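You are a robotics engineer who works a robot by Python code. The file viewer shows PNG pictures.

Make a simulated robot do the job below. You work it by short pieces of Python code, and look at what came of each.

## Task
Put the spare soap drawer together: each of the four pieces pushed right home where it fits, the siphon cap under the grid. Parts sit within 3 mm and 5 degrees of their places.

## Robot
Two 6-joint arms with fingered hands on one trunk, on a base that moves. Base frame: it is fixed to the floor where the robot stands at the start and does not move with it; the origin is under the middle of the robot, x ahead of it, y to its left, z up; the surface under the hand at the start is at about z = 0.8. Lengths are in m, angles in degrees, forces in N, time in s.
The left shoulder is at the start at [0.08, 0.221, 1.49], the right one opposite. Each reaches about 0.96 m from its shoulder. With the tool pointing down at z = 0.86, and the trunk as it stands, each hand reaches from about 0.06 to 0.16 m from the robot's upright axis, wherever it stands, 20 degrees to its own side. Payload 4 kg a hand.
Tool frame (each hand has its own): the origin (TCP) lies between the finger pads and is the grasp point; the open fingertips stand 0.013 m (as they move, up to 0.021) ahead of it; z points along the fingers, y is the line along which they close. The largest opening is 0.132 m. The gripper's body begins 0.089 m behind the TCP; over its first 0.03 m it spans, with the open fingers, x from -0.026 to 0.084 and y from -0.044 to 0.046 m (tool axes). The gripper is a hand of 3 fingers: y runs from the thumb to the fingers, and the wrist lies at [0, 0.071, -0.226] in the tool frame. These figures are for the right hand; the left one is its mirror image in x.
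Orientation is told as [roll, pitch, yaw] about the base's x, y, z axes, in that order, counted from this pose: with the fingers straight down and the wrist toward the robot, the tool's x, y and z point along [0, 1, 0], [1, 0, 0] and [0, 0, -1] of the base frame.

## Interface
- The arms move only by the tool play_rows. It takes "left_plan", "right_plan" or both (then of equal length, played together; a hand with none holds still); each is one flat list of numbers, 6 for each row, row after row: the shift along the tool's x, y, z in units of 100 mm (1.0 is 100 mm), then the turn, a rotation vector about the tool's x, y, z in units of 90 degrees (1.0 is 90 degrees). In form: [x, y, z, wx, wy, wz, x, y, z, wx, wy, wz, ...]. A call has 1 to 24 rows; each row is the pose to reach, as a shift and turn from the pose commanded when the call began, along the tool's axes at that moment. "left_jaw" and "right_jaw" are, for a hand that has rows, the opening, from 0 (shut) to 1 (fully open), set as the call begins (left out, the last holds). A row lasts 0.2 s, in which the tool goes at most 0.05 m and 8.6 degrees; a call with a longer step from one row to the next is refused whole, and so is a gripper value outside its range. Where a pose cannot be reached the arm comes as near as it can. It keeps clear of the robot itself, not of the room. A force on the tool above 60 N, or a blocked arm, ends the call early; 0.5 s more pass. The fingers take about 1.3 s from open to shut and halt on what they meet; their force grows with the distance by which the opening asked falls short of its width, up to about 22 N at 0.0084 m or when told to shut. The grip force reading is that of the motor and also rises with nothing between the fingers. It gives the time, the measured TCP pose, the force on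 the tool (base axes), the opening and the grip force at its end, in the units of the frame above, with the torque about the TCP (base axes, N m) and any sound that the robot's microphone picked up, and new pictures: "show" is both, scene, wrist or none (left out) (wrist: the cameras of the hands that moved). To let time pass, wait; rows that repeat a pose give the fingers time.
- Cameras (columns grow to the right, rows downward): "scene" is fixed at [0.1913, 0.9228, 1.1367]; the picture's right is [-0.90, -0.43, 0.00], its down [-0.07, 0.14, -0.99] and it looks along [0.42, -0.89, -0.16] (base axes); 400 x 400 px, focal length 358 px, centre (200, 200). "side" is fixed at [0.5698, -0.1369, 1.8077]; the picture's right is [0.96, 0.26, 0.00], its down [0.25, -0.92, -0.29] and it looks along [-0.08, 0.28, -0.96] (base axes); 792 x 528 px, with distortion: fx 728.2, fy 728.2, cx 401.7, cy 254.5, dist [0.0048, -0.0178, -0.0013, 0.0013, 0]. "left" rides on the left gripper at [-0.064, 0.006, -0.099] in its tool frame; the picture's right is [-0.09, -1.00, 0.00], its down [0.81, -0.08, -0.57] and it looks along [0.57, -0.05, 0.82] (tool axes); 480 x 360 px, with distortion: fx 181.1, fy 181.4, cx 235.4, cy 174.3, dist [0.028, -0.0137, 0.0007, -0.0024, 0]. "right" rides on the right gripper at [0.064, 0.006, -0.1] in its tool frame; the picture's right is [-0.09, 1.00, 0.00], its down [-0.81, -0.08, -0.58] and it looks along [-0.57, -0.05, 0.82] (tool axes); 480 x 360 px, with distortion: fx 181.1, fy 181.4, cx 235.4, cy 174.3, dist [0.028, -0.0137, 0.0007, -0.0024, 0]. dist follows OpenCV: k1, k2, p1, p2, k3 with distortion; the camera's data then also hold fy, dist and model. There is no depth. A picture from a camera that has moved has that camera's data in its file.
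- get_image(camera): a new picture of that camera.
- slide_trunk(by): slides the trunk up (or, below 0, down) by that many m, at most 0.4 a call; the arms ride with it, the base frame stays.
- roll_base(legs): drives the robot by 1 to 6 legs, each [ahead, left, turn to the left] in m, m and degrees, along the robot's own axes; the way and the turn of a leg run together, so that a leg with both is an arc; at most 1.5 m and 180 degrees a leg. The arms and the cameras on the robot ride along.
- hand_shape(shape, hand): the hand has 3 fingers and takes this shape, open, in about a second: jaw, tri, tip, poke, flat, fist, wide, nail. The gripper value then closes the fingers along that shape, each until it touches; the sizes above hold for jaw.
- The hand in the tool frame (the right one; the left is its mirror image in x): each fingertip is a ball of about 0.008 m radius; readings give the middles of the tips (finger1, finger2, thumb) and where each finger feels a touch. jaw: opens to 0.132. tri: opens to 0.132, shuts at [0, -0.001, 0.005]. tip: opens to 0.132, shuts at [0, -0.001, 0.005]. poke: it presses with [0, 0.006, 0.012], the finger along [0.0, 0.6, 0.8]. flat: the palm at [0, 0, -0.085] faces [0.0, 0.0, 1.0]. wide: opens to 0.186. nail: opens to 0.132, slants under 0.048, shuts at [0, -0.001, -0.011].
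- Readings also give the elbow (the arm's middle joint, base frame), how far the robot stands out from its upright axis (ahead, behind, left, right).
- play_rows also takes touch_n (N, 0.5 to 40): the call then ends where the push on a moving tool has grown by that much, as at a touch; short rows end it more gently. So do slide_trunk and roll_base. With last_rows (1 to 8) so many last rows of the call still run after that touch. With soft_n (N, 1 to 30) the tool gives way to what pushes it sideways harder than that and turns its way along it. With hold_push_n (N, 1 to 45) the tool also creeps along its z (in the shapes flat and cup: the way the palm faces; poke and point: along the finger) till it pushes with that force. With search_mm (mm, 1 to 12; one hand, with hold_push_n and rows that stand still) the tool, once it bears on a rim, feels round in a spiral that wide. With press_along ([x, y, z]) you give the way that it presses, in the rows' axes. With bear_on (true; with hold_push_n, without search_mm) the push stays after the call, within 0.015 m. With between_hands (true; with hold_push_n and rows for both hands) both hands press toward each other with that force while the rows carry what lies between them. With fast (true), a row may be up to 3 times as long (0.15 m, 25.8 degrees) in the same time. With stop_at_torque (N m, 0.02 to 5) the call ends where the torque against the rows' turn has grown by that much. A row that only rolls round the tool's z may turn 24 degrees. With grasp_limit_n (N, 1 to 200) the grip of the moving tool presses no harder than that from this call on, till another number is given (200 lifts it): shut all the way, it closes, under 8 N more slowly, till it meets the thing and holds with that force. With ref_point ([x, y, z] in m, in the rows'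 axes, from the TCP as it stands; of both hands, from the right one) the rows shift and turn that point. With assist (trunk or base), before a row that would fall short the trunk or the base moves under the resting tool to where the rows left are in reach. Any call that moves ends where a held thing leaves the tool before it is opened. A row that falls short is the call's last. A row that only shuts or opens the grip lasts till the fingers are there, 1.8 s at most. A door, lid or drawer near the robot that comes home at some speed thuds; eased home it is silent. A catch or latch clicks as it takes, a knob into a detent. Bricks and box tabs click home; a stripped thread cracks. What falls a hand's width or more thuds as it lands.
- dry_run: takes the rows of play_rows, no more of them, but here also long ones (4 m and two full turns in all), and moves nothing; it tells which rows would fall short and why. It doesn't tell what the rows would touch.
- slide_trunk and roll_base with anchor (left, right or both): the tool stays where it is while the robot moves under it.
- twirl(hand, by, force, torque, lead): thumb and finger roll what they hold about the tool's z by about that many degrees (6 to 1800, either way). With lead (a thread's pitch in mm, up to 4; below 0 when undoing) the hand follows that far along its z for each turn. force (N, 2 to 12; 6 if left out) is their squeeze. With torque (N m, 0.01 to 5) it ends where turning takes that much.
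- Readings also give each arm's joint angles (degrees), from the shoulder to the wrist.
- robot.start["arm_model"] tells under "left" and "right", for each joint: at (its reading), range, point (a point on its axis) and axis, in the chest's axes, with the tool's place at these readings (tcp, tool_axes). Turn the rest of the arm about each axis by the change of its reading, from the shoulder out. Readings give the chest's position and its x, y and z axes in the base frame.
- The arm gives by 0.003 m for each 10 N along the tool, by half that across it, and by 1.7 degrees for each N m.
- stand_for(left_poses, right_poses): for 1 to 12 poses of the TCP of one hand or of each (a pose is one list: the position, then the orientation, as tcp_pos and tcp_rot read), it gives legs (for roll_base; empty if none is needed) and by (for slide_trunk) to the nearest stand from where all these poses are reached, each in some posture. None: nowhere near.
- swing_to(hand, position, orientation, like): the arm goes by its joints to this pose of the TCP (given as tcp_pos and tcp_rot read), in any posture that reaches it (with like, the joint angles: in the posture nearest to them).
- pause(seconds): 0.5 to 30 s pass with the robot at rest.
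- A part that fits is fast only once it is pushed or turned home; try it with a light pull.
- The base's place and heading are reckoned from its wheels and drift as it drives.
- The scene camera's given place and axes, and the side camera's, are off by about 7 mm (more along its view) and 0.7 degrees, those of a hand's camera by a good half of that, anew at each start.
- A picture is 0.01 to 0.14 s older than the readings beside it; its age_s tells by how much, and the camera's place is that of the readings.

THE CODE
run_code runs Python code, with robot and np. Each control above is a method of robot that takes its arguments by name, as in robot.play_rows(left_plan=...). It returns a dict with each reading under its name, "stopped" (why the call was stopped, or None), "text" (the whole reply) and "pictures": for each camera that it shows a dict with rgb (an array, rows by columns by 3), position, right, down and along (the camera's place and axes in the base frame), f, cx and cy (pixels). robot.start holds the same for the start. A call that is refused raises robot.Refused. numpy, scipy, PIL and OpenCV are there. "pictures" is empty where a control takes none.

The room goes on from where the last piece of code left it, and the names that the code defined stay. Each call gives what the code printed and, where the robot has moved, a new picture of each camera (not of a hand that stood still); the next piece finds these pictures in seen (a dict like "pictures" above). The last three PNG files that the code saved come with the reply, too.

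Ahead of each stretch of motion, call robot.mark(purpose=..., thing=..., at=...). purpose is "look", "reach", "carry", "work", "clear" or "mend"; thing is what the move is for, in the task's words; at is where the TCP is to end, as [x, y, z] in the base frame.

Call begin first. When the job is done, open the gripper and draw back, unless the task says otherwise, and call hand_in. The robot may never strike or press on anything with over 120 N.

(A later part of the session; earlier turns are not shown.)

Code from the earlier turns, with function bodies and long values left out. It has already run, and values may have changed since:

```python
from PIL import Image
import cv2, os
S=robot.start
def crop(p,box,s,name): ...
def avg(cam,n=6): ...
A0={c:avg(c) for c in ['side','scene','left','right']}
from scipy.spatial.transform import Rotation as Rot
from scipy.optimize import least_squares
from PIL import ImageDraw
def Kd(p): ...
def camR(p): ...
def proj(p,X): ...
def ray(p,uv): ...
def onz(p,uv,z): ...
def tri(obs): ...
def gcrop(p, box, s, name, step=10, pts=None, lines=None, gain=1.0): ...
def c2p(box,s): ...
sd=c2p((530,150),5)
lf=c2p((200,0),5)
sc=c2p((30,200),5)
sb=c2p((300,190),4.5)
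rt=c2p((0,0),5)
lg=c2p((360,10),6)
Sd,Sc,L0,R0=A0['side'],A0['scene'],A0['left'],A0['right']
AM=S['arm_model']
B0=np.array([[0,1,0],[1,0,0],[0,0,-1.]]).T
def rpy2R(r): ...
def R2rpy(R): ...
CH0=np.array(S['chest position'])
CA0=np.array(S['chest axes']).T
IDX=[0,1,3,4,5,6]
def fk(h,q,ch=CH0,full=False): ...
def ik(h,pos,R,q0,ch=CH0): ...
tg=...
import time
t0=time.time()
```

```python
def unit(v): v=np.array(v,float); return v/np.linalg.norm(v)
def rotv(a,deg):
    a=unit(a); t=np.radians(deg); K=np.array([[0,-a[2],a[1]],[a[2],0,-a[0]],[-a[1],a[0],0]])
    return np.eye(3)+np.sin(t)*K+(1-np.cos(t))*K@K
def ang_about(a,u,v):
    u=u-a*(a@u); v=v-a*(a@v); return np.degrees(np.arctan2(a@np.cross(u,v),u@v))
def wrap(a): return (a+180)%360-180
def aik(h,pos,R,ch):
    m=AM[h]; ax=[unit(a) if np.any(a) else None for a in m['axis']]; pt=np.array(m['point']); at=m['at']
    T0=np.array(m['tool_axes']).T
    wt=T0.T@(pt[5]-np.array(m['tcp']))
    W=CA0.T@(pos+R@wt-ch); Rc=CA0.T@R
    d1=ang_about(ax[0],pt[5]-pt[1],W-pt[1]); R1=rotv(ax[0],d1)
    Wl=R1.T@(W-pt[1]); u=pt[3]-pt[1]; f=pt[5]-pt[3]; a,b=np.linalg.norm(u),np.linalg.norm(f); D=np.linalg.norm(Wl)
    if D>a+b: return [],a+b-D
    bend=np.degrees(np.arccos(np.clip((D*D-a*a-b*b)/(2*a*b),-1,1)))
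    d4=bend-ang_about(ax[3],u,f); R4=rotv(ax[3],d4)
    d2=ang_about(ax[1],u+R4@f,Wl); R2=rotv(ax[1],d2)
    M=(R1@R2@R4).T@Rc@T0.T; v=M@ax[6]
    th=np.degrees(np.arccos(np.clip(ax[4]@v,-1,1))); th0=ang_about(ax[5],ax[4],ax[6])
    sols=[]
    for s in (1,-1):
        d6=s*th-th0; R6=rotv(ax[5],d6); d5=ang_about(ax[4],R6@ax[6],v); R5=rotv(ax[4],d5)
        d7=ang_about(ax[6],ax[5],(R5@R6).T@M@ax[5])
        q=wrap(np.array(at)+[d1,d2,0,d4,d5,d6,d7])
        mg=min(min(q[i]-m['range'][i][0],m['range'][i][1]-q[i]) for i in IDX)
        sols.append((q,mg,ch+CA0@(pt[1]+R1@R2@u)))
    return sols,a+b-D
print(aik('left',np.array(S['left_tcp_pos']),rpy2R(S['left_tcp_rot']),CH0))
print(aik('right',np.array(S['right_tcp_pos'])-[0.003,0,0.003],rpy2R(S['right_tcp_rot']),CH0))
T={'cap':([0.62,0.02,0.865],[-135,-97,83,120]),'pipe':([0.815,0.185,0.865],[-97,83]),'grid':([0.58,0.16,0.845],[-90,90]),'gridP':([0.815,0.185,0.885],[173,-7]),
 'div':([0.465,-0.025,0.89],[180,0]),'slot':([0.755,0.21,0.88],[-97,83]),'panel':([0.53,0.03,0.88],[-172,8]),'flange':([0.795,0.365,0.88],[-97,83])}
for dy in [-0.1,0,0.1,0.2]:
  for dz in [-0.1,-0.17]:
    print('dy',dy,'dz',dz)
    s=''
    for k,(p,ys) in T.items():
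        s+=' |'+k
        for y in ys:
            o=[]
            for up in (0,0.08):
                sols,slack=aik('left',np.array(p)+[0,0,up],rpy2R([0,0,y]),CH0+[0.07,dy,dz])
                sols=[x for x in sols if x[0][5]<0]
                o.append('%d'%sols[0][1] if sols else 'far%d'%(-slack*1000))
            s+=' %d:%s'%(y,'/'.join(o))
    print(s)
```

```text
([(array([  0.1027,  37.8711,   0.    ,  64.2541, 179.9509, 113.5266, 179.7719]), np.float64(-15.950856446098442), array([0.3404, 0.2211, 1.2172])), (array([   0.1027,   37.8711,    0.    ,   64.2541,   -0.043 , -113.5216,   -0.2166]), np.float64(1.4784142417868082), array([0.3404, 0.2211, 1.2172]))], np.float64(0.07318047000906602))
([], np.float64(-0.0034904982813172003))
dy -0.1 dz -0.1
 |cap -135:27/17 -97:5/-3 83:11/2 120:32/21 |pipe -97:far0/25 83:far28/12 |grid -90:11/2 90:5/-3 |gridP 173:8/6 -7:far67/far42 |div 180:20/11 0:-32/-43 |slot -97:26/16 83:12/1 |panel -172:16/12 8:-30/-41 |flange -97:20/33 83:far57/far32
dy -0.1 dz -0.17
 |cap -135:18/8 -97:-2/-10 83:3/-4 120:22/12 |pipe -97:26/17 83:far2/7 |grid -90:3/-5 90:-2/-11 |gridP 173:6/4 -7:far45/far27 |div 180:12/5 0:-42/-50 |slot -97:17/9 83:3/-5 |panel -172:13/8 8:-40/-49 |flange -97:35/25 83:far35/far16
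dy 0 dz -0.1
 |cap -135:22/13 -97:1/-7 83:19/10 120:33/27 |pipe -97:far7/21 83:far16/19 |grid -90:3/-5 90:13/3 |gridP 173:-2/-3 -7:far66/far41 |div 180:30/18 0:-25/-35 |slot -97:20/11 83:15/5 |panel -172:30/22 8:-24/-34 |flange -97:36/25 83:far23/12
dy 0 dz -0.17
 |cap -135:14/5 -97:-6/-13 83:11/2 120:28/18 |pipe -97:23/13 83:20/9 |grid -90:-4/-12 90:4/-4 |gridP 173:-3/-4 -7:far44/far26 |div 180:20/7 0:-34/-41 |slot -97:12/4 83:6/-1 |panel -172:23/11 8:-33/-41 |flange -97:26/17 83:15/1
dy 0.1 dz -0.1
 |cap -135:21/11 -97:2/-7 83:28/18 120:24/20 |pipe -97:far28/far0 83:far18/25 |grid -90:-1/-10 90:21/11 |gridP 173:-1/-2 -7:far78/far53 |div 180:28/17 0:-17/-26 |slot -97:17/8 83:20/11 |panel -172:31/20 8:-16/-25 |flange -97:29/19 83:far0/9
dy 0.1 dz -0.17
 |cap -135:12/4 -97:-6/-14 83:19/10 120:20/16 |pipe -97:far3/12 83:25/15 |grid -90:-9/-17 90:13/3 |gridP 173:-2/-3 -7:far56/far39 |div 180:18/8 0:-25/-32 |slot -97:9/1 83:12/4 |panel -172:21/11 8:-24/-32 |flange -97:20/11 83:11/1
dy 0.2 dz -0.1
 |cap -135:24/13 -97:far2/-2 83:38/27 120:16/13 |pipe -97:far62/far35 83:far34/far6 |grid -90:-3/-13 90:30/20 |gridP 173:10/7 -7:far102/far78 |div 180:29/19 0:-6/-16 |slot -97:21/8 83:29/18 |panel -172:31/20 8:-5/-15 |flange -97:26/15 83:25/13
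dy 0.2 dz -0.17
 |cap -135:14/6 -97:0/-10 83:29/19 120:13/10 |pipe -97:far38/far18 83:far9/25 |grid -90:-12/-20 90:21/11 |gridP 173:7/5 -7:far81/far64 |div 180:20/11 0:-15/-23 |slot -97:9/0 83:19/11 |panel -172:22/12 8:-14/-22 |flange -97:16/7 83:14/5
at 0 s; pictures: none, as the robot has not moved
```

```python
def Ry(yaw,tilt=0): # tilt about tool y (closing axis)
    return rpy2R([0,0,yaw])@rotv([0,1,0],tilt)
for dy in [-0.1,-0.05,0,0.05]:
  for dz in [-0.11]:
    for y0,y1 in [(-90,-187),(90,173)]:
      for tilt in [-15,-8,0,8,15]:
        s='dy %.2f yaw %d tilt %d zdir %s'%(dy,y0,tilt,Ry(y0,tilt)[:,2].round(2))
        for p,y in [([0.58,0.16,0.845],y0),([0.6,0.16,0.9],y0),([0.815,0.185,0.92],y1),([0.815,0.185,0.885],y1)]:
            sols,slack=aik('left',np.array(p),Ry(y,tilt),CH0+[0.075,dy,dz])
            sols=[x for x in sols if x[0][5]<0]
            s+=' | '+('%d %s'%(sols[0][1],sols[0][0][4:].round(0)) if sols else 'far')
        print(s)
```

```text
dy -0.10 yaw -90 tilt -15 zdir [-0.26 -0.   -0.97] | 2 [ -43. -113. -105.] | -2 [ -45. -118. -111.] | 5 [ -7. -62. 167.] | 4 [ -7. -57. 168.]
dy -0.10 yaw -90 tilt -8 zdir [-0.14 -0.   -0.99] | 5 [ -42. -109. -102.] | 0 [ -44. -115. -107.] | 6 [  1. -64. 166.] | 6 [  1. -58. 166.]
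dy -0.10 yaw -90 tilt 0 zdir [ 0.  0. -1.] | 10 [ -42. -105.  -97.] | 4 [ -43. -111. -103.] | 7 [ 10. -65. 165.] | 8 [ 10. -60. 164.]
dy -0.10 yaw -90 tilt 8 zdir [ 0.14  0.   -0.99] | 15 [-41. -99. -92.] | 9 [ -42. -106.  -98.] | 8 [ 18. -66. 164.] | 10 [ 19. -61. 162.]
dy -0.10 yaw -90 tilt 15 zdir [ 0.26  0.   -0.97] | 21 [-41. -94. -87.] | 14 [ -42. -100.  -93.] | 9 [ 26. -66. 163.] | 11 [ 27. -61. 160.]
dy -0.10 yaw 90 tilt -15 zdir [ 0.26 -0.   -0.97] | 13 [  43. -101.   79.] | 7 [  45. -107.   85.] | 5 [ -7. -62. 167.] | 4 [ -7. -57. 168.]
dy -0.10 yaw 90 tilt -8 zdir [ 0.14 -0.   -0.99] | 8 [  42. -106.   84.] | 3 [  44. -112.   90.] | 6 [  1. -64. 166.] | 6 [  1. -58. 166.]
dy -0.10 yaw 90 tilt 0 zdir [ 0.  0. -1.] | 3 [  42. -111.   89.] | -1 [  44. -116.   95.] | 7 [ 10. -65. 165.] | 8 [ 10. -60. 164.]
dy -0.10 yaw 90 tilt 8 zdir [-0.14  0.   -0.99] | 0 [  42. -115.   94.] | -5 [  44. -120.  100.] | 8 [ 18. -66. 164.] | 10 [ 19. -61. 162.]
dy -0.10 yaw 90 tilt 15 zdir [-0.26  0.   -0.97] | -3 [  41. -118.   97.] | -8 [  44. -123.  103.] | 9 [ 26. -66. 163.] | 11 [ 27. -61. 160.]
dy -0.05 yaw -90 tilt -15 zdir [-0.26 -0.   -0.97] | -1 [ -42. -116. -100.] | -6 [ -45. -121. -106.] | 0 [-10. -63. 172.] | -1 [-11. -58. 173.]
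dy -0.05 yaw -90 tilt -8 zdir [-0.14 -0.   -0.99] | 1 [ -42. -113.  -97.] | -3 [ -44. -118. -103.] | 0 [ -2. -64. 171.] | 0 [ -2. -59. 171.]
dy -0.05 yaw -90 tilt 0 zdir [ 0.  0. -1.] | 6 [ -42. -109.  -92.] | 0 [ -44. -114.  -98.] | 1 [  7. -65. 170.] | 2 [  7. -60. 169.]
dy -0.05 yaw -90 tilt 8 zdir [ 0.14  0.   -0.99] | 11 [ -42. -104.  -87.] | 5 [ -44. -110.  -93.] | 2 [ 15. -65. 169.] | 4 [ 16. -60. 167.]
dy -0.05 yaw -90 tilt 15 zdir [ 0.26  0.   -0.97] | 16 [-43. -99. -82.] | 10 [ -44. -105.  -88.] | 3 [ 23. -66. 168.] | 6 [ 24. -61. 166.]
dy -0.05 yaw 90 tilt -15 zdir [ 0.26 -0.   -0.97] | 18 [ 42. -97.  84.] | 12 [  43. -103.   90.] | 0 [-10. -63. 172.] | -1 [-11. -58. 173.]
dy -0.05 yaw 90 tilt -8 zdir [ 0.14 -0.   -0.99] | 13 [  42. -102.   89.] | 7 [  43. -108.   95.] | 0 [ -2. -64. 171.] | 0 [ -2. -59. 171.]
dy -0.05 yaw 90 tilt 0 zdir [ 0.  0. -1.] | 7 [  42. -107.   94.] | 2 [  44. -113.  100.] | 1 [  7. -65. 170.] | 2 [  7. -60. 169.]
dy -0.05 yaw 90 tilt 8 zdir [-0.14  0.   -0.99] | 3 [  42. -112.   99.] | -1 [  44. -117.  105.] | 2 [ 15. -65. 169.] | 4 [ 16. -60. 167.]
dy -0.05 yaw 90 tilt 15 zdir [-0.26  0.   -0.97] | 0 [  43. -115.  102.] | -4 [  45. -120.  108.] | 3 [ 23. -66. 168.] | 6 [ 24. -61. 166.]
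dy 0.00 yaw -90 tilt -15 zdir [-0.26 -0.   -0.97] | -4 [ -41. -119.  -95.] | -9 [ -44. -124. -101.] | -5 [-14. -63. 178.] | -7 [-15. -58. 179.]
dy 0.00 yaw -90 tilt -8 zdir [-0.14 -0.   -0.99] | -1 [ -41. -116.  -91.] | -6 [ -44. -122.  -98.] | -4 [ -6. -64. 176.] | -5 [ -6. -59. 177.]
dy 0.00 yaw -90 tilt 0 zdir [ 0.  0. -1.] | 2 [ -42. -113.  -87.] | -2 [ -44. -118.  -93.] | -3 [  3. -65. 175.] | -2 [  3. -59. 175.]
dy 0.00 yaw -90 tilt 8 zdir [ 0.14  0.   -0.99] | 7 [ -43. -108.  -82.] | 1 [ -45. -113.  -88.] | -2 [ 12. -65. 174.] | 0 [ 13. -59. 173.]
dy 0.00 yaw -90 tilt 15 zdir [ 0.26  0.   -0.97] | 11 [ -44. -103.  -76.] | 6 [ -45. -109.  -83.] | -1 [ 20. -65. 173.] | 1 [ 21. -59. 171.]
dy 0.00 yaw 90 tilt -15 zdir [ 0.26 -0.   -0.97] | 23 [ 40. -92.  90.] | 16 [ 41. -99.  95.] | -5 [-14. -63. 178.] | -7 [-15. -58. 179.]
dy 0.00 yaw 90 tilt -8 zdir [ 0.14 -0.   -0.99] | 17 [ 41. -98.  94.] | 11 [  42. -104.  100.] | -4 [ -6. -64. 176.] | -5 [ -6. -59. 177.]
dy 0.00 yaw 90 tilt 0 zdir [ 0.  0. -1.] | 11 [  41. -103.   99.] | 6 [  43. -109.  105.] | -3 [  3. -65. 175.] | -2 [  3. -59. 175.]
dy 0.00 yaw 90 tilt 8 zdir [-0.14  0.   -0.99] | 7 [  42. -108.  104.] | 1 [  44. -113.  109.] | -2 [ 12. -65. 174.] | 0 [ 13. -59. 173.]
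dy 0.00 yaw 90 tilt 15 zdir [-0.26  0.   -0.97] | 3 [  43. -111.  107.] | -1 [  45. -116.  113.] | -1 [ 20. -65. 173.] | 1 [ 21. -59. 171.]
dy 0.05 yaw -90 tilt -15 zdir [-0.26 -0.   -0.97] | -6 [ -39. -122.  -89.] | -11 [ -42. -127.  -95.] | -5 [ -17.  -63. -177.] | -3 [ -18.  -58. -175.]
dy 0.05 yaw -90 tilt -8 zdir [-0.14 -0.   -0.99] | -4 [ -40. -119.  -86.] | -9 [ -43. -124.  -92.] | -6 [  -9.  -64. -178.] | -5 [ -10.  -58. -177.]
dy 0.05 yaw -90 tilt 0 zdir [ 0.  0. -1.] | 0 [ -41. -116.  -82.] | -5 [ -44. -121.  -88.] | -7 [  -0.  -64. -180.] | -7 [  -0.  -58. -179.]
dy 0.05 yaw -90 tilt 8 zdir [ 0.14  0.   -0.99] | 3 [ -42. -112.  -76.] | -1 [ -45. -117.  -83.] | -7 [  9. -64. 179.] | -6 [  9. -58. 178.]
dy 0.05 yaw -90 tilt 15 zdir [ 0.26  0.   -0.97] | 7 [ -44. -107.  -71.] | 2 [ -46. -112.  -78.] | -6 [ 17. -63. 178.] | -4 [ 18. -58. 176.]
dy 0.05 yaw 90 tilt -15 zdir [ 0.26 -0.   -0.97] | 27 [ 38. -87.  95.] | 20 [ 38. -94. 101.] | -5 [ -17.  -63. -177.] | -3 [ -18.  -58. -175.]
dy 0.05 yaw 90 tilt -8 zdir [ 0.14 -0.   -0.99] | 21 [ 39. -93. 100.] | 15 [  40. -100.  105.] | -6 [  -9.  -64. -178.] | -5 [ -10.  -58. -177.]
dy 0.05 yaw 90 tilt 0 zdir [ 0.  0. -1.] | 16 [ 40. -99. 104.] | 10 [  42. -105.  109.] | -7 [  -0.  -64. -180.] | -7 [  -0.  -58. -179.]
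dy 0.05 yaw 90 tilt 8 zdir [-0.14  0.   -0.99] | 11 [  42. -104.  108.] | 5 [  43. -109.  114.] | -7 [  9. -64. 179.] | -6 [  9. -58. 178.]
dy 0.05 yaw 90 tilt 15 zdir [-0.26  0.   -0.97] | 8 [  43. -107.  111.] | 2 [  45. -112.  117.] | -6 [ 17. -63. 178.] | -4 [ 18. -58. 176.]
at 0 s; pictures: none, as the robot has not moved
```

```python
robot.mark(purpose="reach",thing="divider (stand within reach of the pieces and the drawer)",at=[0.80,0.12,1.02])
r=robot.roll_base(legs=[[0.072,-0.10,0]])
print(r['text'])
R1=r
A1={c:avg(c) for c in ['side','scene','left','right']}
```

```text
time_s: 5.2
left_tcp_pos: [0.7881, 0.1379, 1.0197]
left_tcp_rot: [0.0, -28.4, 0.1]
left_wrist_force: [-0.6, 0.2, -0.1]
left_moment: [-0.03, -0.02, -0.01]
left_finger_gap: 0.1321
left_gripper_force: 0.2
left_shape: jaw
left_fingertips: [[-0.012, 0.0747, 0.0049], [0.0121, 0.0741, 0.0049], [-0.0002, -0.0754, 0.0045]]
left_joint angles: [0.0, 37.0, 0.0, 66.2, 0.0, -114.4, 0.0]
left_elbow: [0.3956, 0.1348, 1.2136]
right_tcp_pos: [0.7386, -0.1663, 1.0165]
right_tcp_rot: [0.0, 0.1, 0.2]
right_wrist_force: [0.0, 0.2, -0.2]
right_moment: [-0.03, -0.01, 0.01]
right_finger_gap: 0.1318
right_gripper_force: 0.1
right_shape: jaw
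right_fingertips: [[0.0121, 0.0738, 0.0054], [-0.0124, 0.074, 0.0051], [-0.0002, -0.0747, 0.0043]]
right_joint angles: [-11.7, 64.7, 0.0, 11.5, 8.3, -115.3, 12.6]
right_elbow: [0.4904, -0.2302, 1.3626]
trunk travel left (down, up): [-0.742, 0.098]
robot x, y, heading: [0.0604, -0.0833, 0.2]
stands out: [0.81, 0.29, 0.293, 0.305]
chest position: [0.0666, -0.0841, 1.4898]
chest axes: [[1.0, 0.002, -0.004], [-0.002, 1.0, -0.0004], [0.004, 0.0004, 1.0]]
stops so far: 1
stopped in leg 1: the robot was blocked (the scanner: something stands in the base's way); the commanded pose is now the measured one
at 5 s; pictures: scene, right, left, side
```

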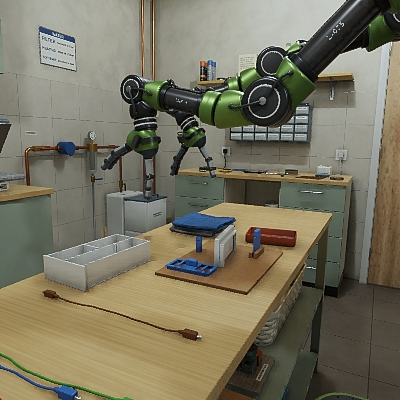

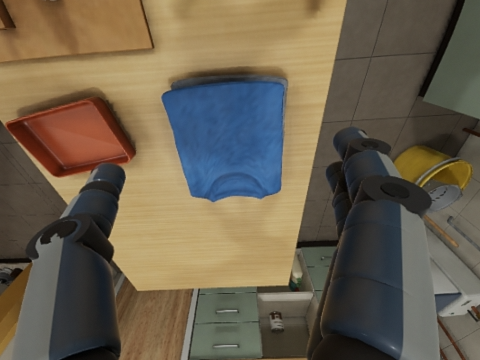

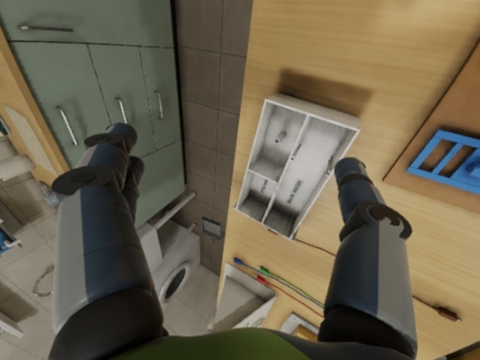

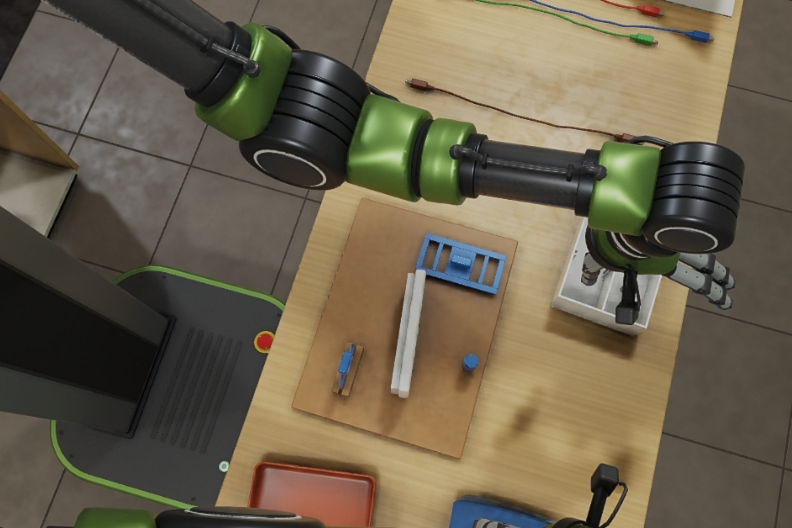

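```python
gcrop(A1['left'],(225,80,375,250),6,'a.png')
gcrop(A1['side'],(320,255,500,415),6.5,'b.png')
gcrop(A1['scene'],(35,225,160,300),9,'c.png')
print(A1['left']['position'],A0['left']['position'])
```

```text
[0.748  0.0732 1.1089] [0.6858 0.1567 1.1099]
at 5 s; pictures: a.png, b.png, c.png
```

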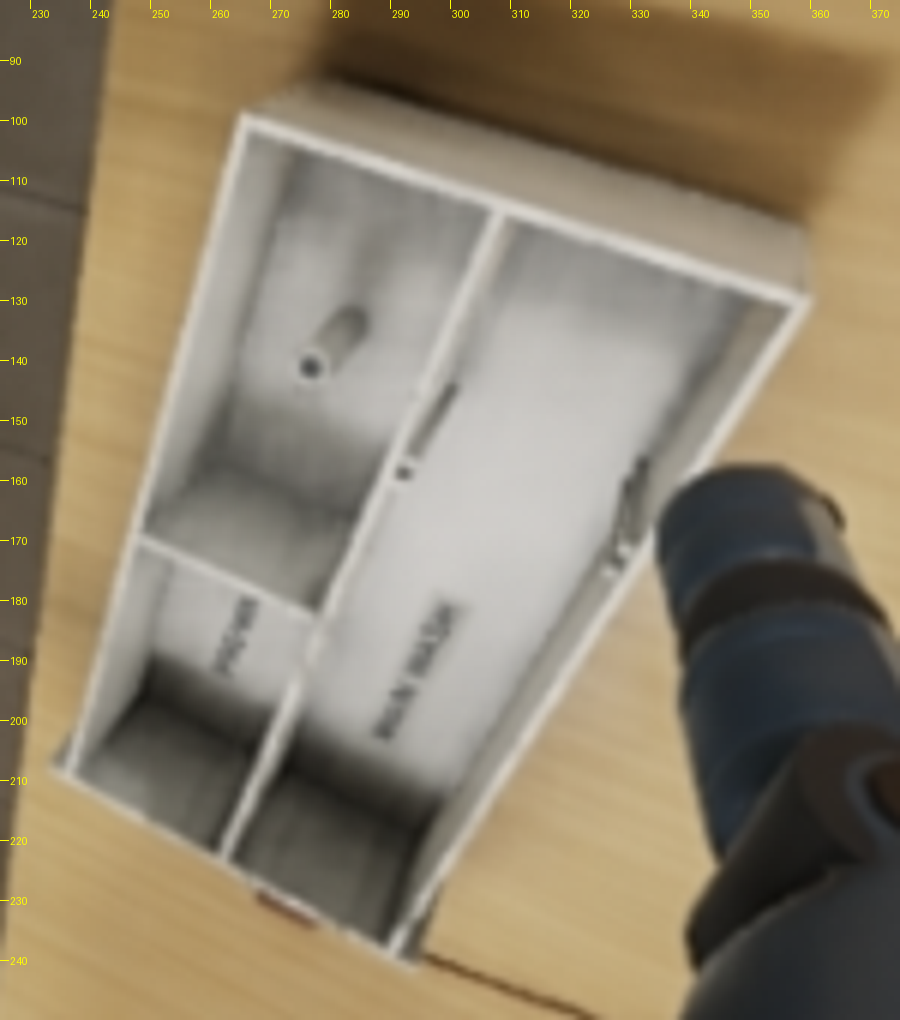

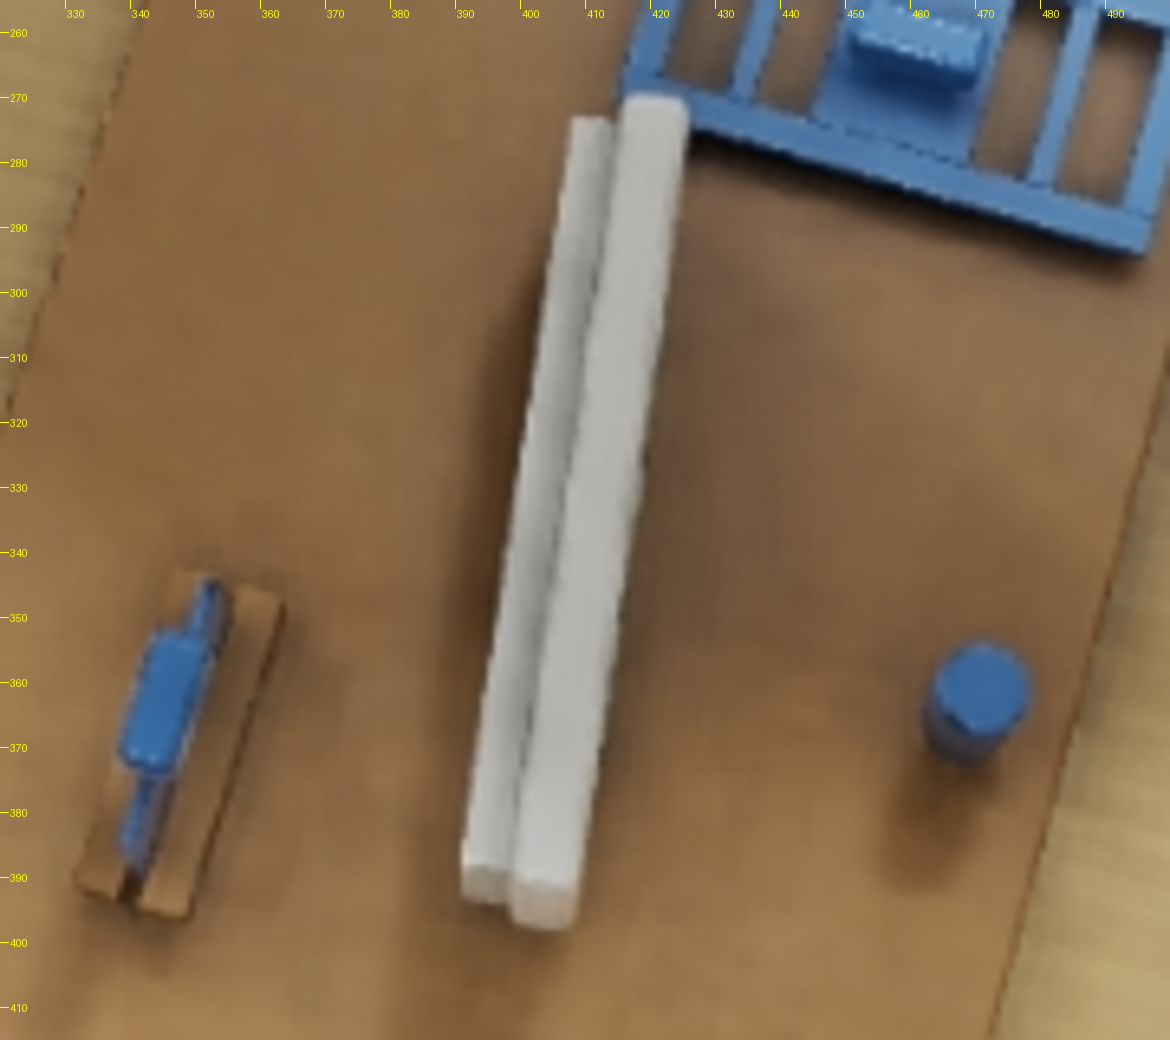

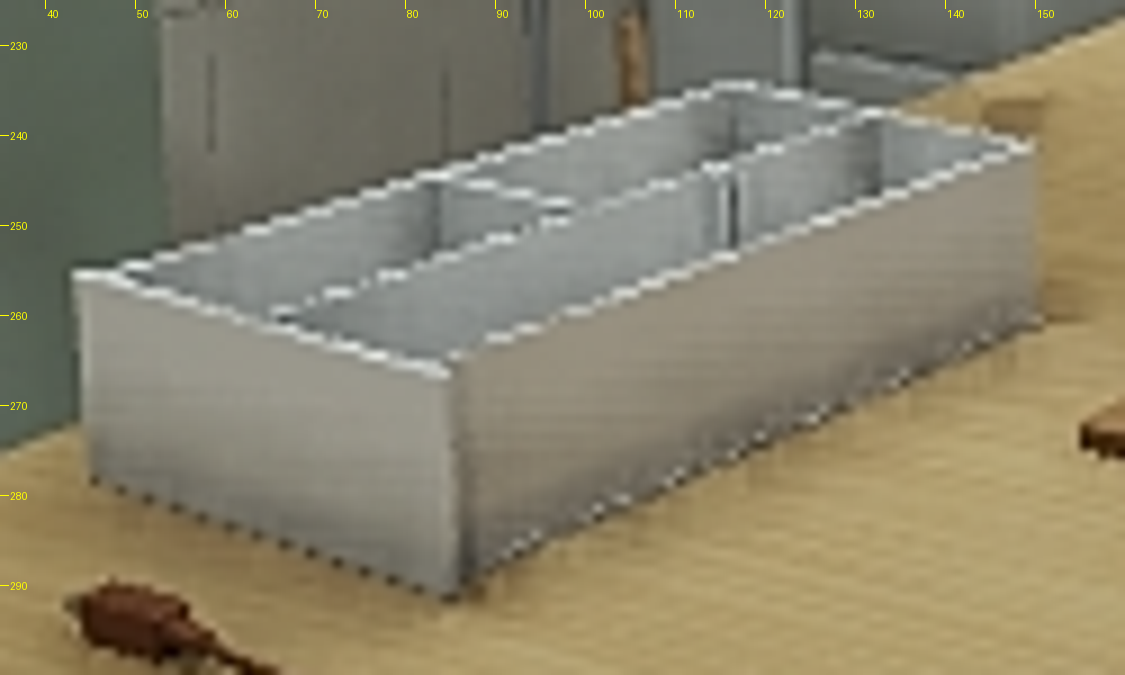

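```python
ST={'r':R1}
def cur(h='left'):
    r=ST['r']; return np.array(r[h+'_tcp_pos'],float),rpy2R(r[h+'_tcp_rot'])
def chest():
    return np.array(ST['r']['chest position'],float)
def upd(r):
    global CA0
    ST['r']=r
    if 'chest axes' in r: CA0=np.array(r['chest axes']).T
    return r
upd(R1)
def rows_from(poses,p0,Rc):
    out=[]
    for p,R in poses:
        out+=list(Rc.T@(p-p0)/0.1)+list(np.degrees(Rot.from_matrix(Rc.T@R).as_rotvec())/90)
    return [float(round(x,5)) for x in out]
def resample(dense,ds=0.04,da=7.5,ease=True,nmin=1):
    P=np.array([d[0] for d in dense]); Rs=Rot.from_matrix([d[1] for d in dense])
    c=np.maximum(np.linalg.norm(np.diff(P,axis=0),axis=1)/ds,np.degrees((Rs[:-1].inv()*Rs[1:]).magnitude())/da)+1e-9
    s=np.r_[0,np.cumsum(c)]; n=max(nmin,int(np.ceil(s[-1]-1e-6)))
    w=np.ones(n)
    if ease and n>=3: w=np.r_[0.5,np.ones(n-1),0.5]
    t=np.cumsum(w)/w.sum()*s[-1]; t=np.clip(t,0,s[-1])
    from scipy.spatial.transform import Slerp
    sl=Slerp(s,Rs)
    return [(np.array([np.interp(x,s,P[:,i]) for i in range(3)]),sl(x).as_matrix()) for x in t]
def lin(a,b,n=40):
    rv=Rot.from_matrix(a[1].T@b[1]).as_rotvec()
    return [(a[0]+(b[0]-a[0])*t,a[1]@Rot.from_rotvec(rv*t).as_matrix()) for t in np.linspace(0,1,n)]
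def solve(h,p,R,ch=None):
    sols,slack=aik(h,np.array(p,float),R,chest() if ch is None else ch)
    sols=[x for x in sols if x[0][5]<0]
    return (sols[0][0],sols[0][1],slack) if sols else (None,-99,slack)
def jpath(h,a,b,n=60):
    qa=solve(h,*a)[0]; qb=solve(h,*b)[0]
    return [fk(h,qa+(qb-qa)*t,chest()) for t in np.linspace(0,1,n)]
def check(h,poses,ch=None):
    for p,R in poses:
        q,mg,sl=solve(h,p,R,ch); print(p.round(3),R2rpy(R).round(0),'mg %.0f slack %.0f'%(mg,sl*1000),None if q is None else q.round(0))
def brief(r,h='left'):
    print('t',r['time_s'],'pos',r[h+'_tcp_pos'],'rot',r[h+'_tcp_rot'],'F',r[h+'_wrist_force'],'M',r[h+'_moment'],'gap',r[h+'_finger_gap'],'grip',r[h+'_gripper_force'],'\n q',r[h+'_joint angles'],'chest',r['chest position'],'stopped',r['stopped'])
    known=('time_s','left_tcp','right_','left_wrist_force:','left_moment','left_finger_gap','left_gripper_force','left_shape','left_joint','left_elbow','trunk travel','robot x','stands out','chest')
    for l in r['text'].split('\n'):
        if not l.startswith(known): print('  >',l)
def play(poses,h='left',jaw=None,base=None,**kw):
    p0,Rc=cur(h) if base is None else base
    a={h+'_plan':rows_from(poses,p0,Rc)}
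    if jaw is not None: a[h+'_jaw']=float(jaw)
    r=upd(robot.play_rows(**a,**kw)); brief(r,h); return r
a=cur(); m=(np.array([0.655,0.10,1.04]),Ry(-97)); e=(np.array([0.467,-0.025,1.065]),Ry(-180))
p1=resample(jpath('left',a,m)); check('left',p1)
p2=resample(lin(m,e)); check('left',p2)
print(robot.dry_run(left_plan=rows_from(p1,*a))['text'])
for dz in [-0.1,-0.12,-0.14]:
    print(dz,[(k,y,[round(solve('left',np.array(p)+[0,0,u],Ry(y),chest()+[0,0,dz])[1]) for u in (0,0.07)],round(1000*solve('left',p,Ry(y),chest()+[0,0,dz])[2])) for k,p,y in [('pipe',[0.815,0.185,0.862],-97),('pipe',[0.815,0.185,0.862],-115),('pipe',[0.815,0.185,0.862],110),('slot',[0.755,0.21,0.88],-97),('fl',[0.795,0.365,0.88],-97),('div',[0.467,-0.025,0.88],-180)]])
print('clothes',tri([(A0['right'],(226,222)),(A1['right'],(191,196))]),tri([(A0['right'],(215,147)),(A1['right'],(162,94))]))
```

```text
[0.787 0.134 1.02 ] [  1. -29.  -4.] mg 1 slack 75 [  -0.   37.    0.   65.   -2. -114.   -4.]
[0.785 0.126 1.021] [  3. -29. -12.] mg 2 slack 80 [  -1.   37.    0.   67.   -4. -113.  -11.]
[0.781 0.118 1.022] [  5. -29. -20.] mg 2 slack 85 [  -2.   36.    0.   68.   -7. -113.  -18.]
[0.776 0.111 1.023] [  7. -28. -28.] mg 2 slack 91 [  -3.   35.    0.   70.  -10. -113.  -25.]
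[0.769 0.104 1.024] [  8. -27. -36.] mg 2 slack 96 [  -4.   34.    0.   72.  -14. -113.  -32.]
[0.761 0.098 1.024] [ 10. -25. -43.] mg 2 slack 102 [  -5.   33.    0.   74.  -17. -113.  -39.]
[0.752 0.093 1.025] [ 11. -23. -51.] mg 3 slack 107 [  -5.   32.    0.   76.  -20. -112.  -46.]
[0.741 0.09  1.025] [ 11. -21. -58.] mg 3 slack 113 [  -6.   31.    0.   77.  -23. -112.  -54.]
[0.73  0.088 1.026] [ 11. -18. -64.] mg 3 slack 120 [  -7.   30.    0.   79.  -26. -112.  -61.]
[0.718 0.087 1.027] [ 10. -14. -71.] mg 3 slack 126 [  -8.   29.    0.   81.  -29. -112.  -68.]
[0.705 0.087 1.028] [  9. -11. -77.] mg 3 slack 133 [  -9.   28.    0.   83.  -32. -112.  -76.]
[0.691 0.089 1.031] [  7.  -8. -83.] mg 4 slack 139 [ -10.   27.    0.   85.  -35. -111.  -83.]
[0.677 0.092 1.034] [  5.  -5. -89.] mg 4 slack 146 [ -11.   26.    0.   87.  -38. -111.  -91.]
[0.663 0.097 1.038] [  2.  -1. -94.] mg 4 slack 153 [ -12.   25.    0.   88.  -42. -111.  -98.]
[0.655 0.1   1.04 ] [  0.  -0. -97.] mg 4 slack 157 [ -12.   24.    0.   89.  -43. -111. -102.]
[0.647 0.095 1.041] [   0.    0. -100.] mg 5 slack 168 [ -13.   23.    0.   92.  -43. -110. -105.]
[0.632 0.084 1.043] [   0.    0. -107.] mg 7 slack 188 [ -14.   20.    0.   97.  -42. -108. -110.]
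[0.616 0.074 1.045] [   0.    0. -114.] mg 9 slack 208 [ -16.   17.    0.  101.  -41. -106. -115.]
[0.6   0.064 1.047] [   0.    0. -121.] mg 11 slack 227 [ -18.   14.    0.  106.  -40. -104. -120.]
[0.584 0.053 1.049] [   0.    0. -128.] mg 12 slack 246 [ -19.   11.    0.  110.  -39. -103. -124.]
[0.569 0.043 1.051] [   0.    0. -135.] mg 14 slack 264 [ -21.    9.    0.  114.  -37. -101. -128.]
[0.553 0.032 1.054] [   0.    0. -142.] mg 16 slack 281 [ -23.    7.    0.  117.  -35.  -99. -133.]
[0.538 0.022 1.056] [   0.    0. -149.] mg 17 slack 297 [ -24.    4.    0.  120.  -32.  -98. -137.]
[0.522 0.011 1.058] [   0.    0. -156.] mg 19 slack 312 [ -26.    2.    0.  123.  -30.  -96. -141.]
[0.506 0.001 1.06 ] [   0.    0. -163.] mg 20 slack 327 [ -28.   -0.    0.  126.  -27.  -95. -145.]
[ 0.491 -0.009  1.062] [   0.    0. -170.] mg 18 slack 340 [ -30.   -2.    0.  129.  -24.  -93. -149.]
[ 0.475 -0.02   1.064] [   0.    0. -177.] mg 16 slack 353 [ -31.   -4.    0.  131.  -21.  -92. -153.]
[ 0.467 -0.025  1.065] [   0.    0. -180.] mg 15 slack 359 [ -32.   -5.    0.  132.  -20.  -92. -155.]
every row is in reach
left fingertips at the last pose, as now bent (base frame): [[0.633, 0.027, 1.035], [0.657, 0.024, 1.035], [0.663, 0.174, 1.036]]
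-0.1 [('pipe', -97, [-99, 29], -11), ('pipe', -115, [28, 36], 9), ('pipe', 110, [-99, 30], -6), ('slot', -97, [27, 18], 51), ('fl', -97, [-99, 36], -3), ('div', -180, [23, 17], 306)]
-0.12 [('pipe', -97, [-99, 26], -3), ('pipe', -115, [35, 33], 17), ('pipe', 110, [20, 28], 3), ('slot', -97, [24, 16], 60), ('fl', -97, [24, 33], 5), ('div', -180, [21, 15], 319)]
-0.14 [('pipe', -97, [23, 23], 5), ('pipe', -115, [40, 31], 25), ('pipe', 110, [29, 25], 10), ('slot', -97, [22, 14], 67), ('fl', -97, [31, 30], 12), ('div', -180, [20, 13], 332)]
clothes (array([ 0.6322, -0.341 ,  0.8403]), [array([-0.1,  0.1]), array([ 0.1, -0.1])]) (array([ 0.6392, -0.1469,  0.85  ]), [array([ 0.2, -0.2]), array([-0.3,  0.3])])
at 5 s; pictures: scene, side
```

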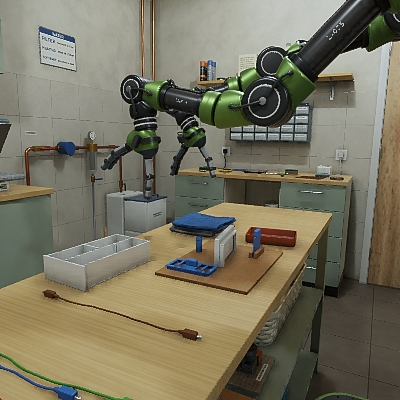

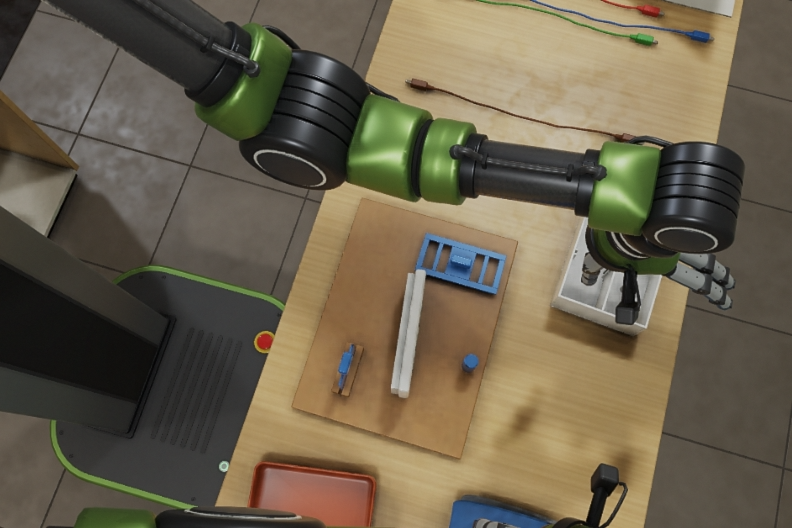

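```python
qa=np.array(ST['r']['right_joint angles']); qb=np.array([0,52,0,62,0,-110,0.])
n=len(p1); ts=np.cumsum(np.r_[0.5,np.ones(n-2),0.5]); ts/=ts[-1]
pr=[fk('right',qa+(qb-qa)*t,chest()) for t in ts]
print(pr[-1][0],R2rpy(pr[-1][1]))
lp=rows_from(p1,*cur('left')); rp=rows_from(pr,*cur('right'))
print(robot.dry_run(left_plan=lp,right_plan=rp)['text'])
robot.mark(purpose="reach",thing="divider",at=[0.467,-0.025,0.89])
r=upd(robot.play_rows(left_plan=lp,right_plan=rp)); brief(r); brief(r,'right')
V={}
def snap(name,cams=('left','side','scene')):
    V[name]={c:avg(c) for c in cams}; V[name]['r']=ST['r']; return V[name]
V['0']=dict(A0,r=S); V['1']=dict(A1,r=R1)
snap('2');
```

```text
[ 0.8937 -0.3039  1.182 ] [  0.0025 -44.0003   0.1063]
right hand would fall short: row 3, 4, 5, 6, 7, 8, 9, 10, 11, 12, 13, 14, 15 (row 3: joint 3 at its end (1 is at the shoulder); short by 0.018 m and 4.0 degrees; another posture of the arm reaches the last pose; with assist the robot looks for a place from which the rows are in reach)
left fingertips at the last pose, as now bent (base frame): [[0.633, 0.027, 1.035], [0.657, 0.024, 1.035], [0.663, 0.174, 1.036]]
right fingertips at the last pose, as now bent (base frame): [[0.945, -0.293, 1.233], [0.945, -0.317, 1.233], [0.838, -0.305, 1.13]]
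t 7.0 pos [0.7797, 0.1177, 1.0222] rot [4.6, -29.3, -20.1] F [-0.9, 0.2, -0.1] M [-0.03, -0.01, 0.01] gap 0.1321 grip 0.1 
 q [-2.0, 34.5, 0.0, 70.6, -7.4, -114.0, -17.9] chest [0.0661, -0.0838, 1.4914] stopped None
  > left_fingertips: [[-0.012, 0.0747, 0.0049], [0.0121, 0.0741, 0.0049], [-0.0002, -0.0754, 0.0045]]
  > right hand out of reach, approached as far as the arm can: row 3 (row 3: joint 3 at its end (1 is at the shoulder); short by 0.018 m and 4.0 degrees)
  > left joints allow a turn about the tool's z of: [150.0, -190.0]
  > right joints allow a turn about the tool's z of: [0.0, -30.0]
  > stops so far: 1
t 7.0 pos [0.7628, -0.1772, 1.0296] rot [0.8, -4.2, 0.1] F [-0.1, 0.4, 0.1] M [-0.01, 0.01, 0.01] gap 0.1318 grip 0.0 
 q [-10.4, 69.9, 0.0, 3.5, 7.0, -108.3, 10.2] chest [0.0661, -0.0838, 1.4914] stopped None
  > left_fingertips: [[-0.012, 0.0747, 0.0049], [0.0121, 0.0741, 0.0049], [-0.0002, -0.0754, 0.0045]]
  > right hand out of reach, approached as far as the arm can: row 3 (row 3: joint 3 at its end (1 is at the shoulder); short by 0.018 m and 4.0 degrees)
  > left joints allow a turn about the tool's z of: [150.0, -190.0]
  > right joints allow a turn about the tool's z of: [0.0, -30.0]
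  > stops so far: 1
at 7 s; pictures: scene, right, left, side
```

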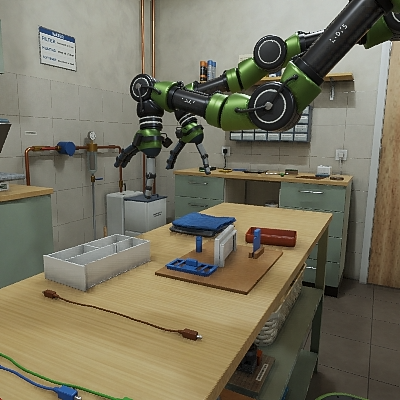

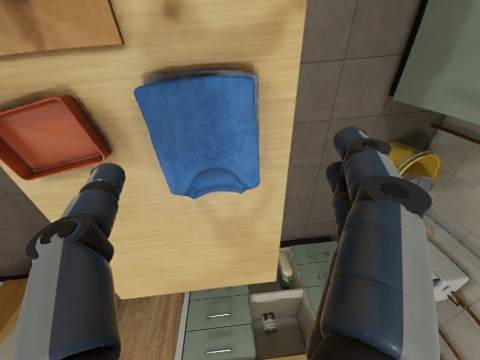

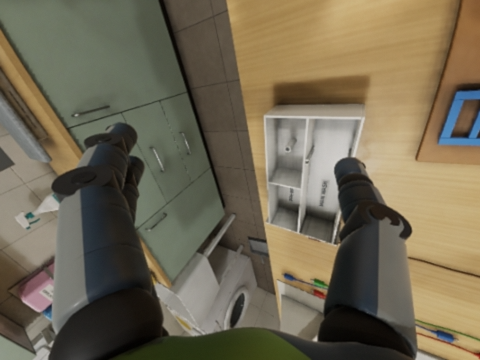

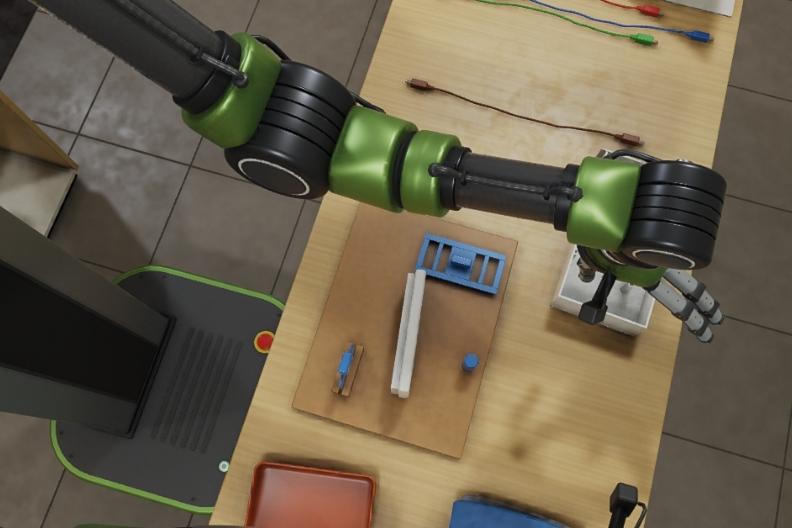

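```python
qb=np.array([0,45,0,70,0,-110,0.]); p,R=fk('right',qb,chest()); print(p,R2rpy(R))
robot.mark(purpose="clear",thing="right hand, up from the shirts before the trunk sinks",at=[float(x) for x in p])
r=upd(robot.swing_to(hand='right',position=[float(x) for x in p],orientation=[float(x) for x in R2rpy(R)],like=[float(x) for x in qb])); brief(r,'right')
a=cur(); p1=resample(jpath('left',a,m))
t=robot.dry_run(left_plan=rows_from(p1,*a))['text']; print(t)
if 'every row' in t:
    robot.mark(purpose="reach",thing="divider",at=[0.467,-0.025,0.89])
    play(p1); snap('3')
```

```text
[ 0.8682 -0.3037  1.1538] [  0.0067 -45.0003   0.1033]
t 10.2 pos [0.8674, -0.3035, 1.1533] rot [-0.2, -44.8, 0.0] F [-0.6, -1.2, 0.2] M [-0.01, 0.02, -0.05] gap 0.1318 grip 0.1 
 q [-0.1, 44.6, 0.0, 71.9, -0.1, -111.6, 0.3] chest [0.0659, -0.0841, 1.4869] stopped None
  > left_fingertips: [[-0.012, 0.0747, 0.0049], [0.0121, 0.0741, 0.0049], [-0.0002, -0.0754, 0.0045]]
  > stops so far: 1
every row is in reach
left fingertips at the last pose, as now bent (base frame): [[0.635, 0.027, 1.034], [0.659, 0.024, 1.034], [0.665, 0.174, 1.036]]
t 13.2 pos [0.6561, 0.0983, 1.0395] rot [0.0, 0.2, -96.8] F [-0.9, 0.1, -0.1] M [0.0, 0.02, -0.02] gap 0.1321 grip 0.1 
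 q [-12.2, 24.1, 0.0, 90.1, -43.7, -111.5, -102.3] chest [0.0654, -0.0845, 1.4869] stopped None
  > left_fingertips: [[-0.012, 0.0747, 0.0049], [0.0121, 0.0741, 0.0049], [-0.0002, -0.0754, 0.0045]]
  > left joints allow a turn about the tool's z of: [80.0, 0.0]
  > stops so far: 1
at 13 s; pictures: scene, right, left, side
```

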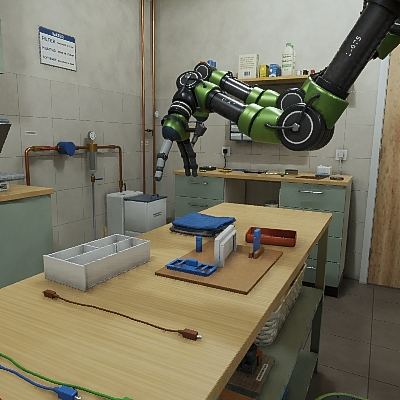

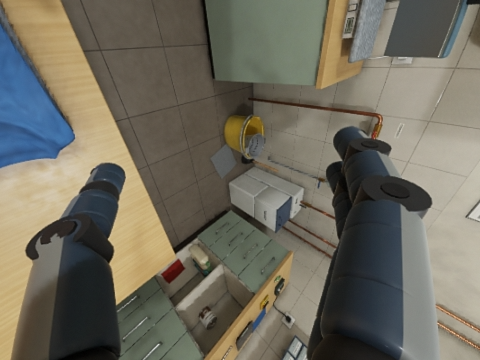

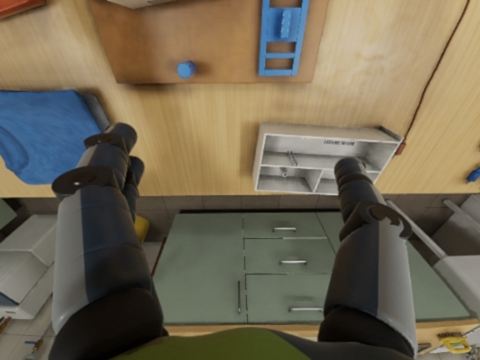

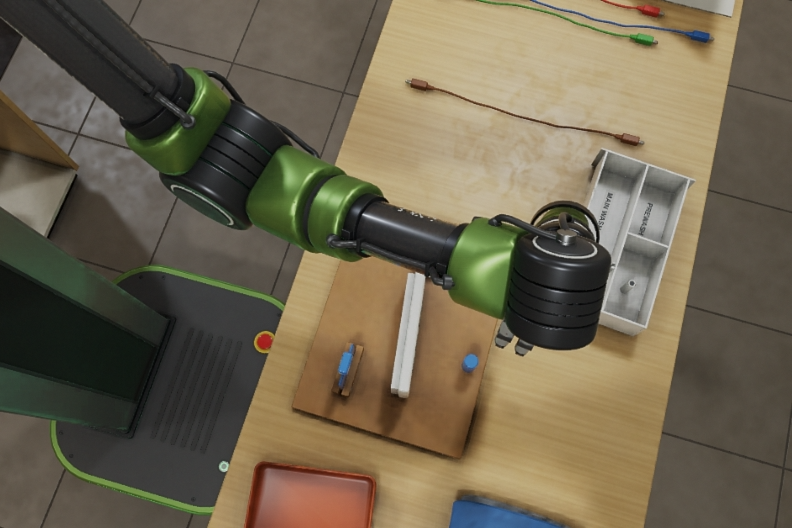

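```python
a=cur(); e=(np.array([0.467,-0.025,1.10]),Ry(-180))
p2=resample(lin(a,e))
t=robot.dry_run(left_plan=rows_from(p2,*a))['text']; print(t)
if 'every row' in t:
    play(p2,jaw=0.33); snap('4')
```

```text
every row is in reach
left fingertips at the last pose, as now bent (base frame): [[0.393, -0.012, 1.095], [0.393, -0.036, 1.095], [0.542, -0.024, 1.096]]
t 17.0 pos [0.4662, -0.0241, 1.0989] rot [-0.3, -0.1, -179.7] F [-0.3, -0.9, 0.2] M [-0.04, -0.02, 0.0] gap 0.0442 grip 0.0 
 q [-32.7, -1.2, 0.0, 136.0, -20.9, -98.9, -157.3] chest [0.0657, -0.085, 1.4874] stopped None
  > left_fingertips: [[-0.0113, 0.029, 0.0045], [0.0119, 0.0288, 0.0054], [-0.0003, -0.0311, 0.0037]]
  > left joints allow a turn about the tool's z of: [10.0, -40.0]
  > stops so far: 1
at 17 s; pictures: scene, left, side
```

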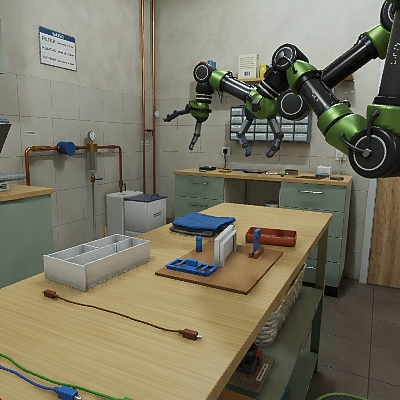

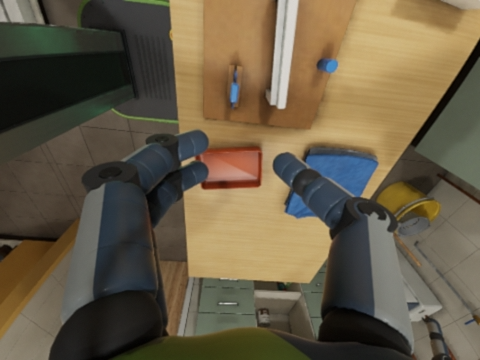

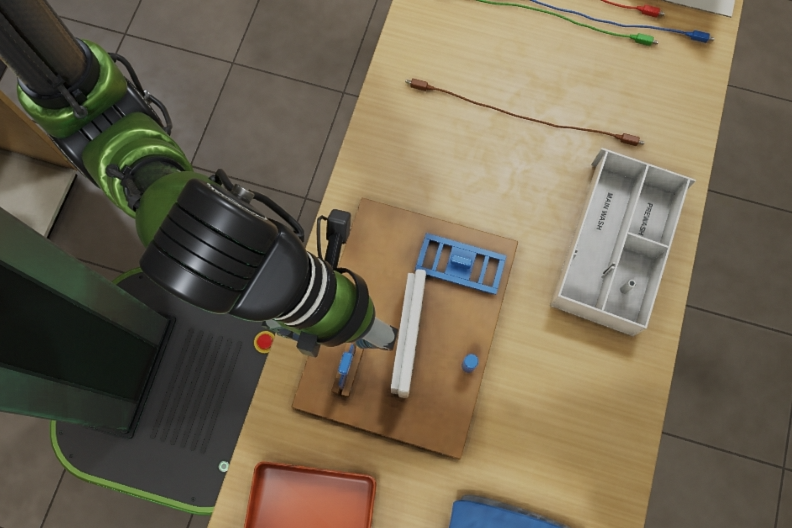

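```python
r=upd(robot.slide_trunk(by=-0.16)); brief(r); brief(r,'right'); snap('5');
gcrop(V['5']['left'],(120,0,440,240),3.5,'a.png',step=20)
```

```text
t 19.6 pos [0.4658, -0.0247, 0.9403] rot [-0.2, 0.1, -179.8] F [0.0, 0.0, -1.1] M [0.01, 0.02, 0.0] gap 0.0442 grip 0.1 
 q [-32.8, -1.5, 0.0, 135.7, -21.0, -98.3, -157.0] chest [0.0636, -0.0858, 1.3317] stopped None
  > left_fingertips: [[-0.0113, 0.029, 0.0045], [0.0119, 0.0288, 0.0054], [-0.0003, -0.0311, 0.0037]]
  > stops so far: 1
t 19.6 pos [0.8664, -0.3031, 0.9945] rot [-0.1, -44.9, -0.1] F [0.1, -0.3, -0.2] M [0.03, 0.0, 0.01] gap 0.1318 grip 0.0 
 q [-0.2, 44.5, 0.0, 71.4, -0.1, -111.0, 0.3] chest [0.0636, -0.0858, 1.3317] stopped None
  > left_fingertips: [[-0.0113, 0.029, 0.0045], [0.0119, 0.0288, 0.0054], [-0.0003, -0.0311, 0.0037]]
  > stops so far: 1
at 20 s; pictures: scene, right, left, side, a.png
```

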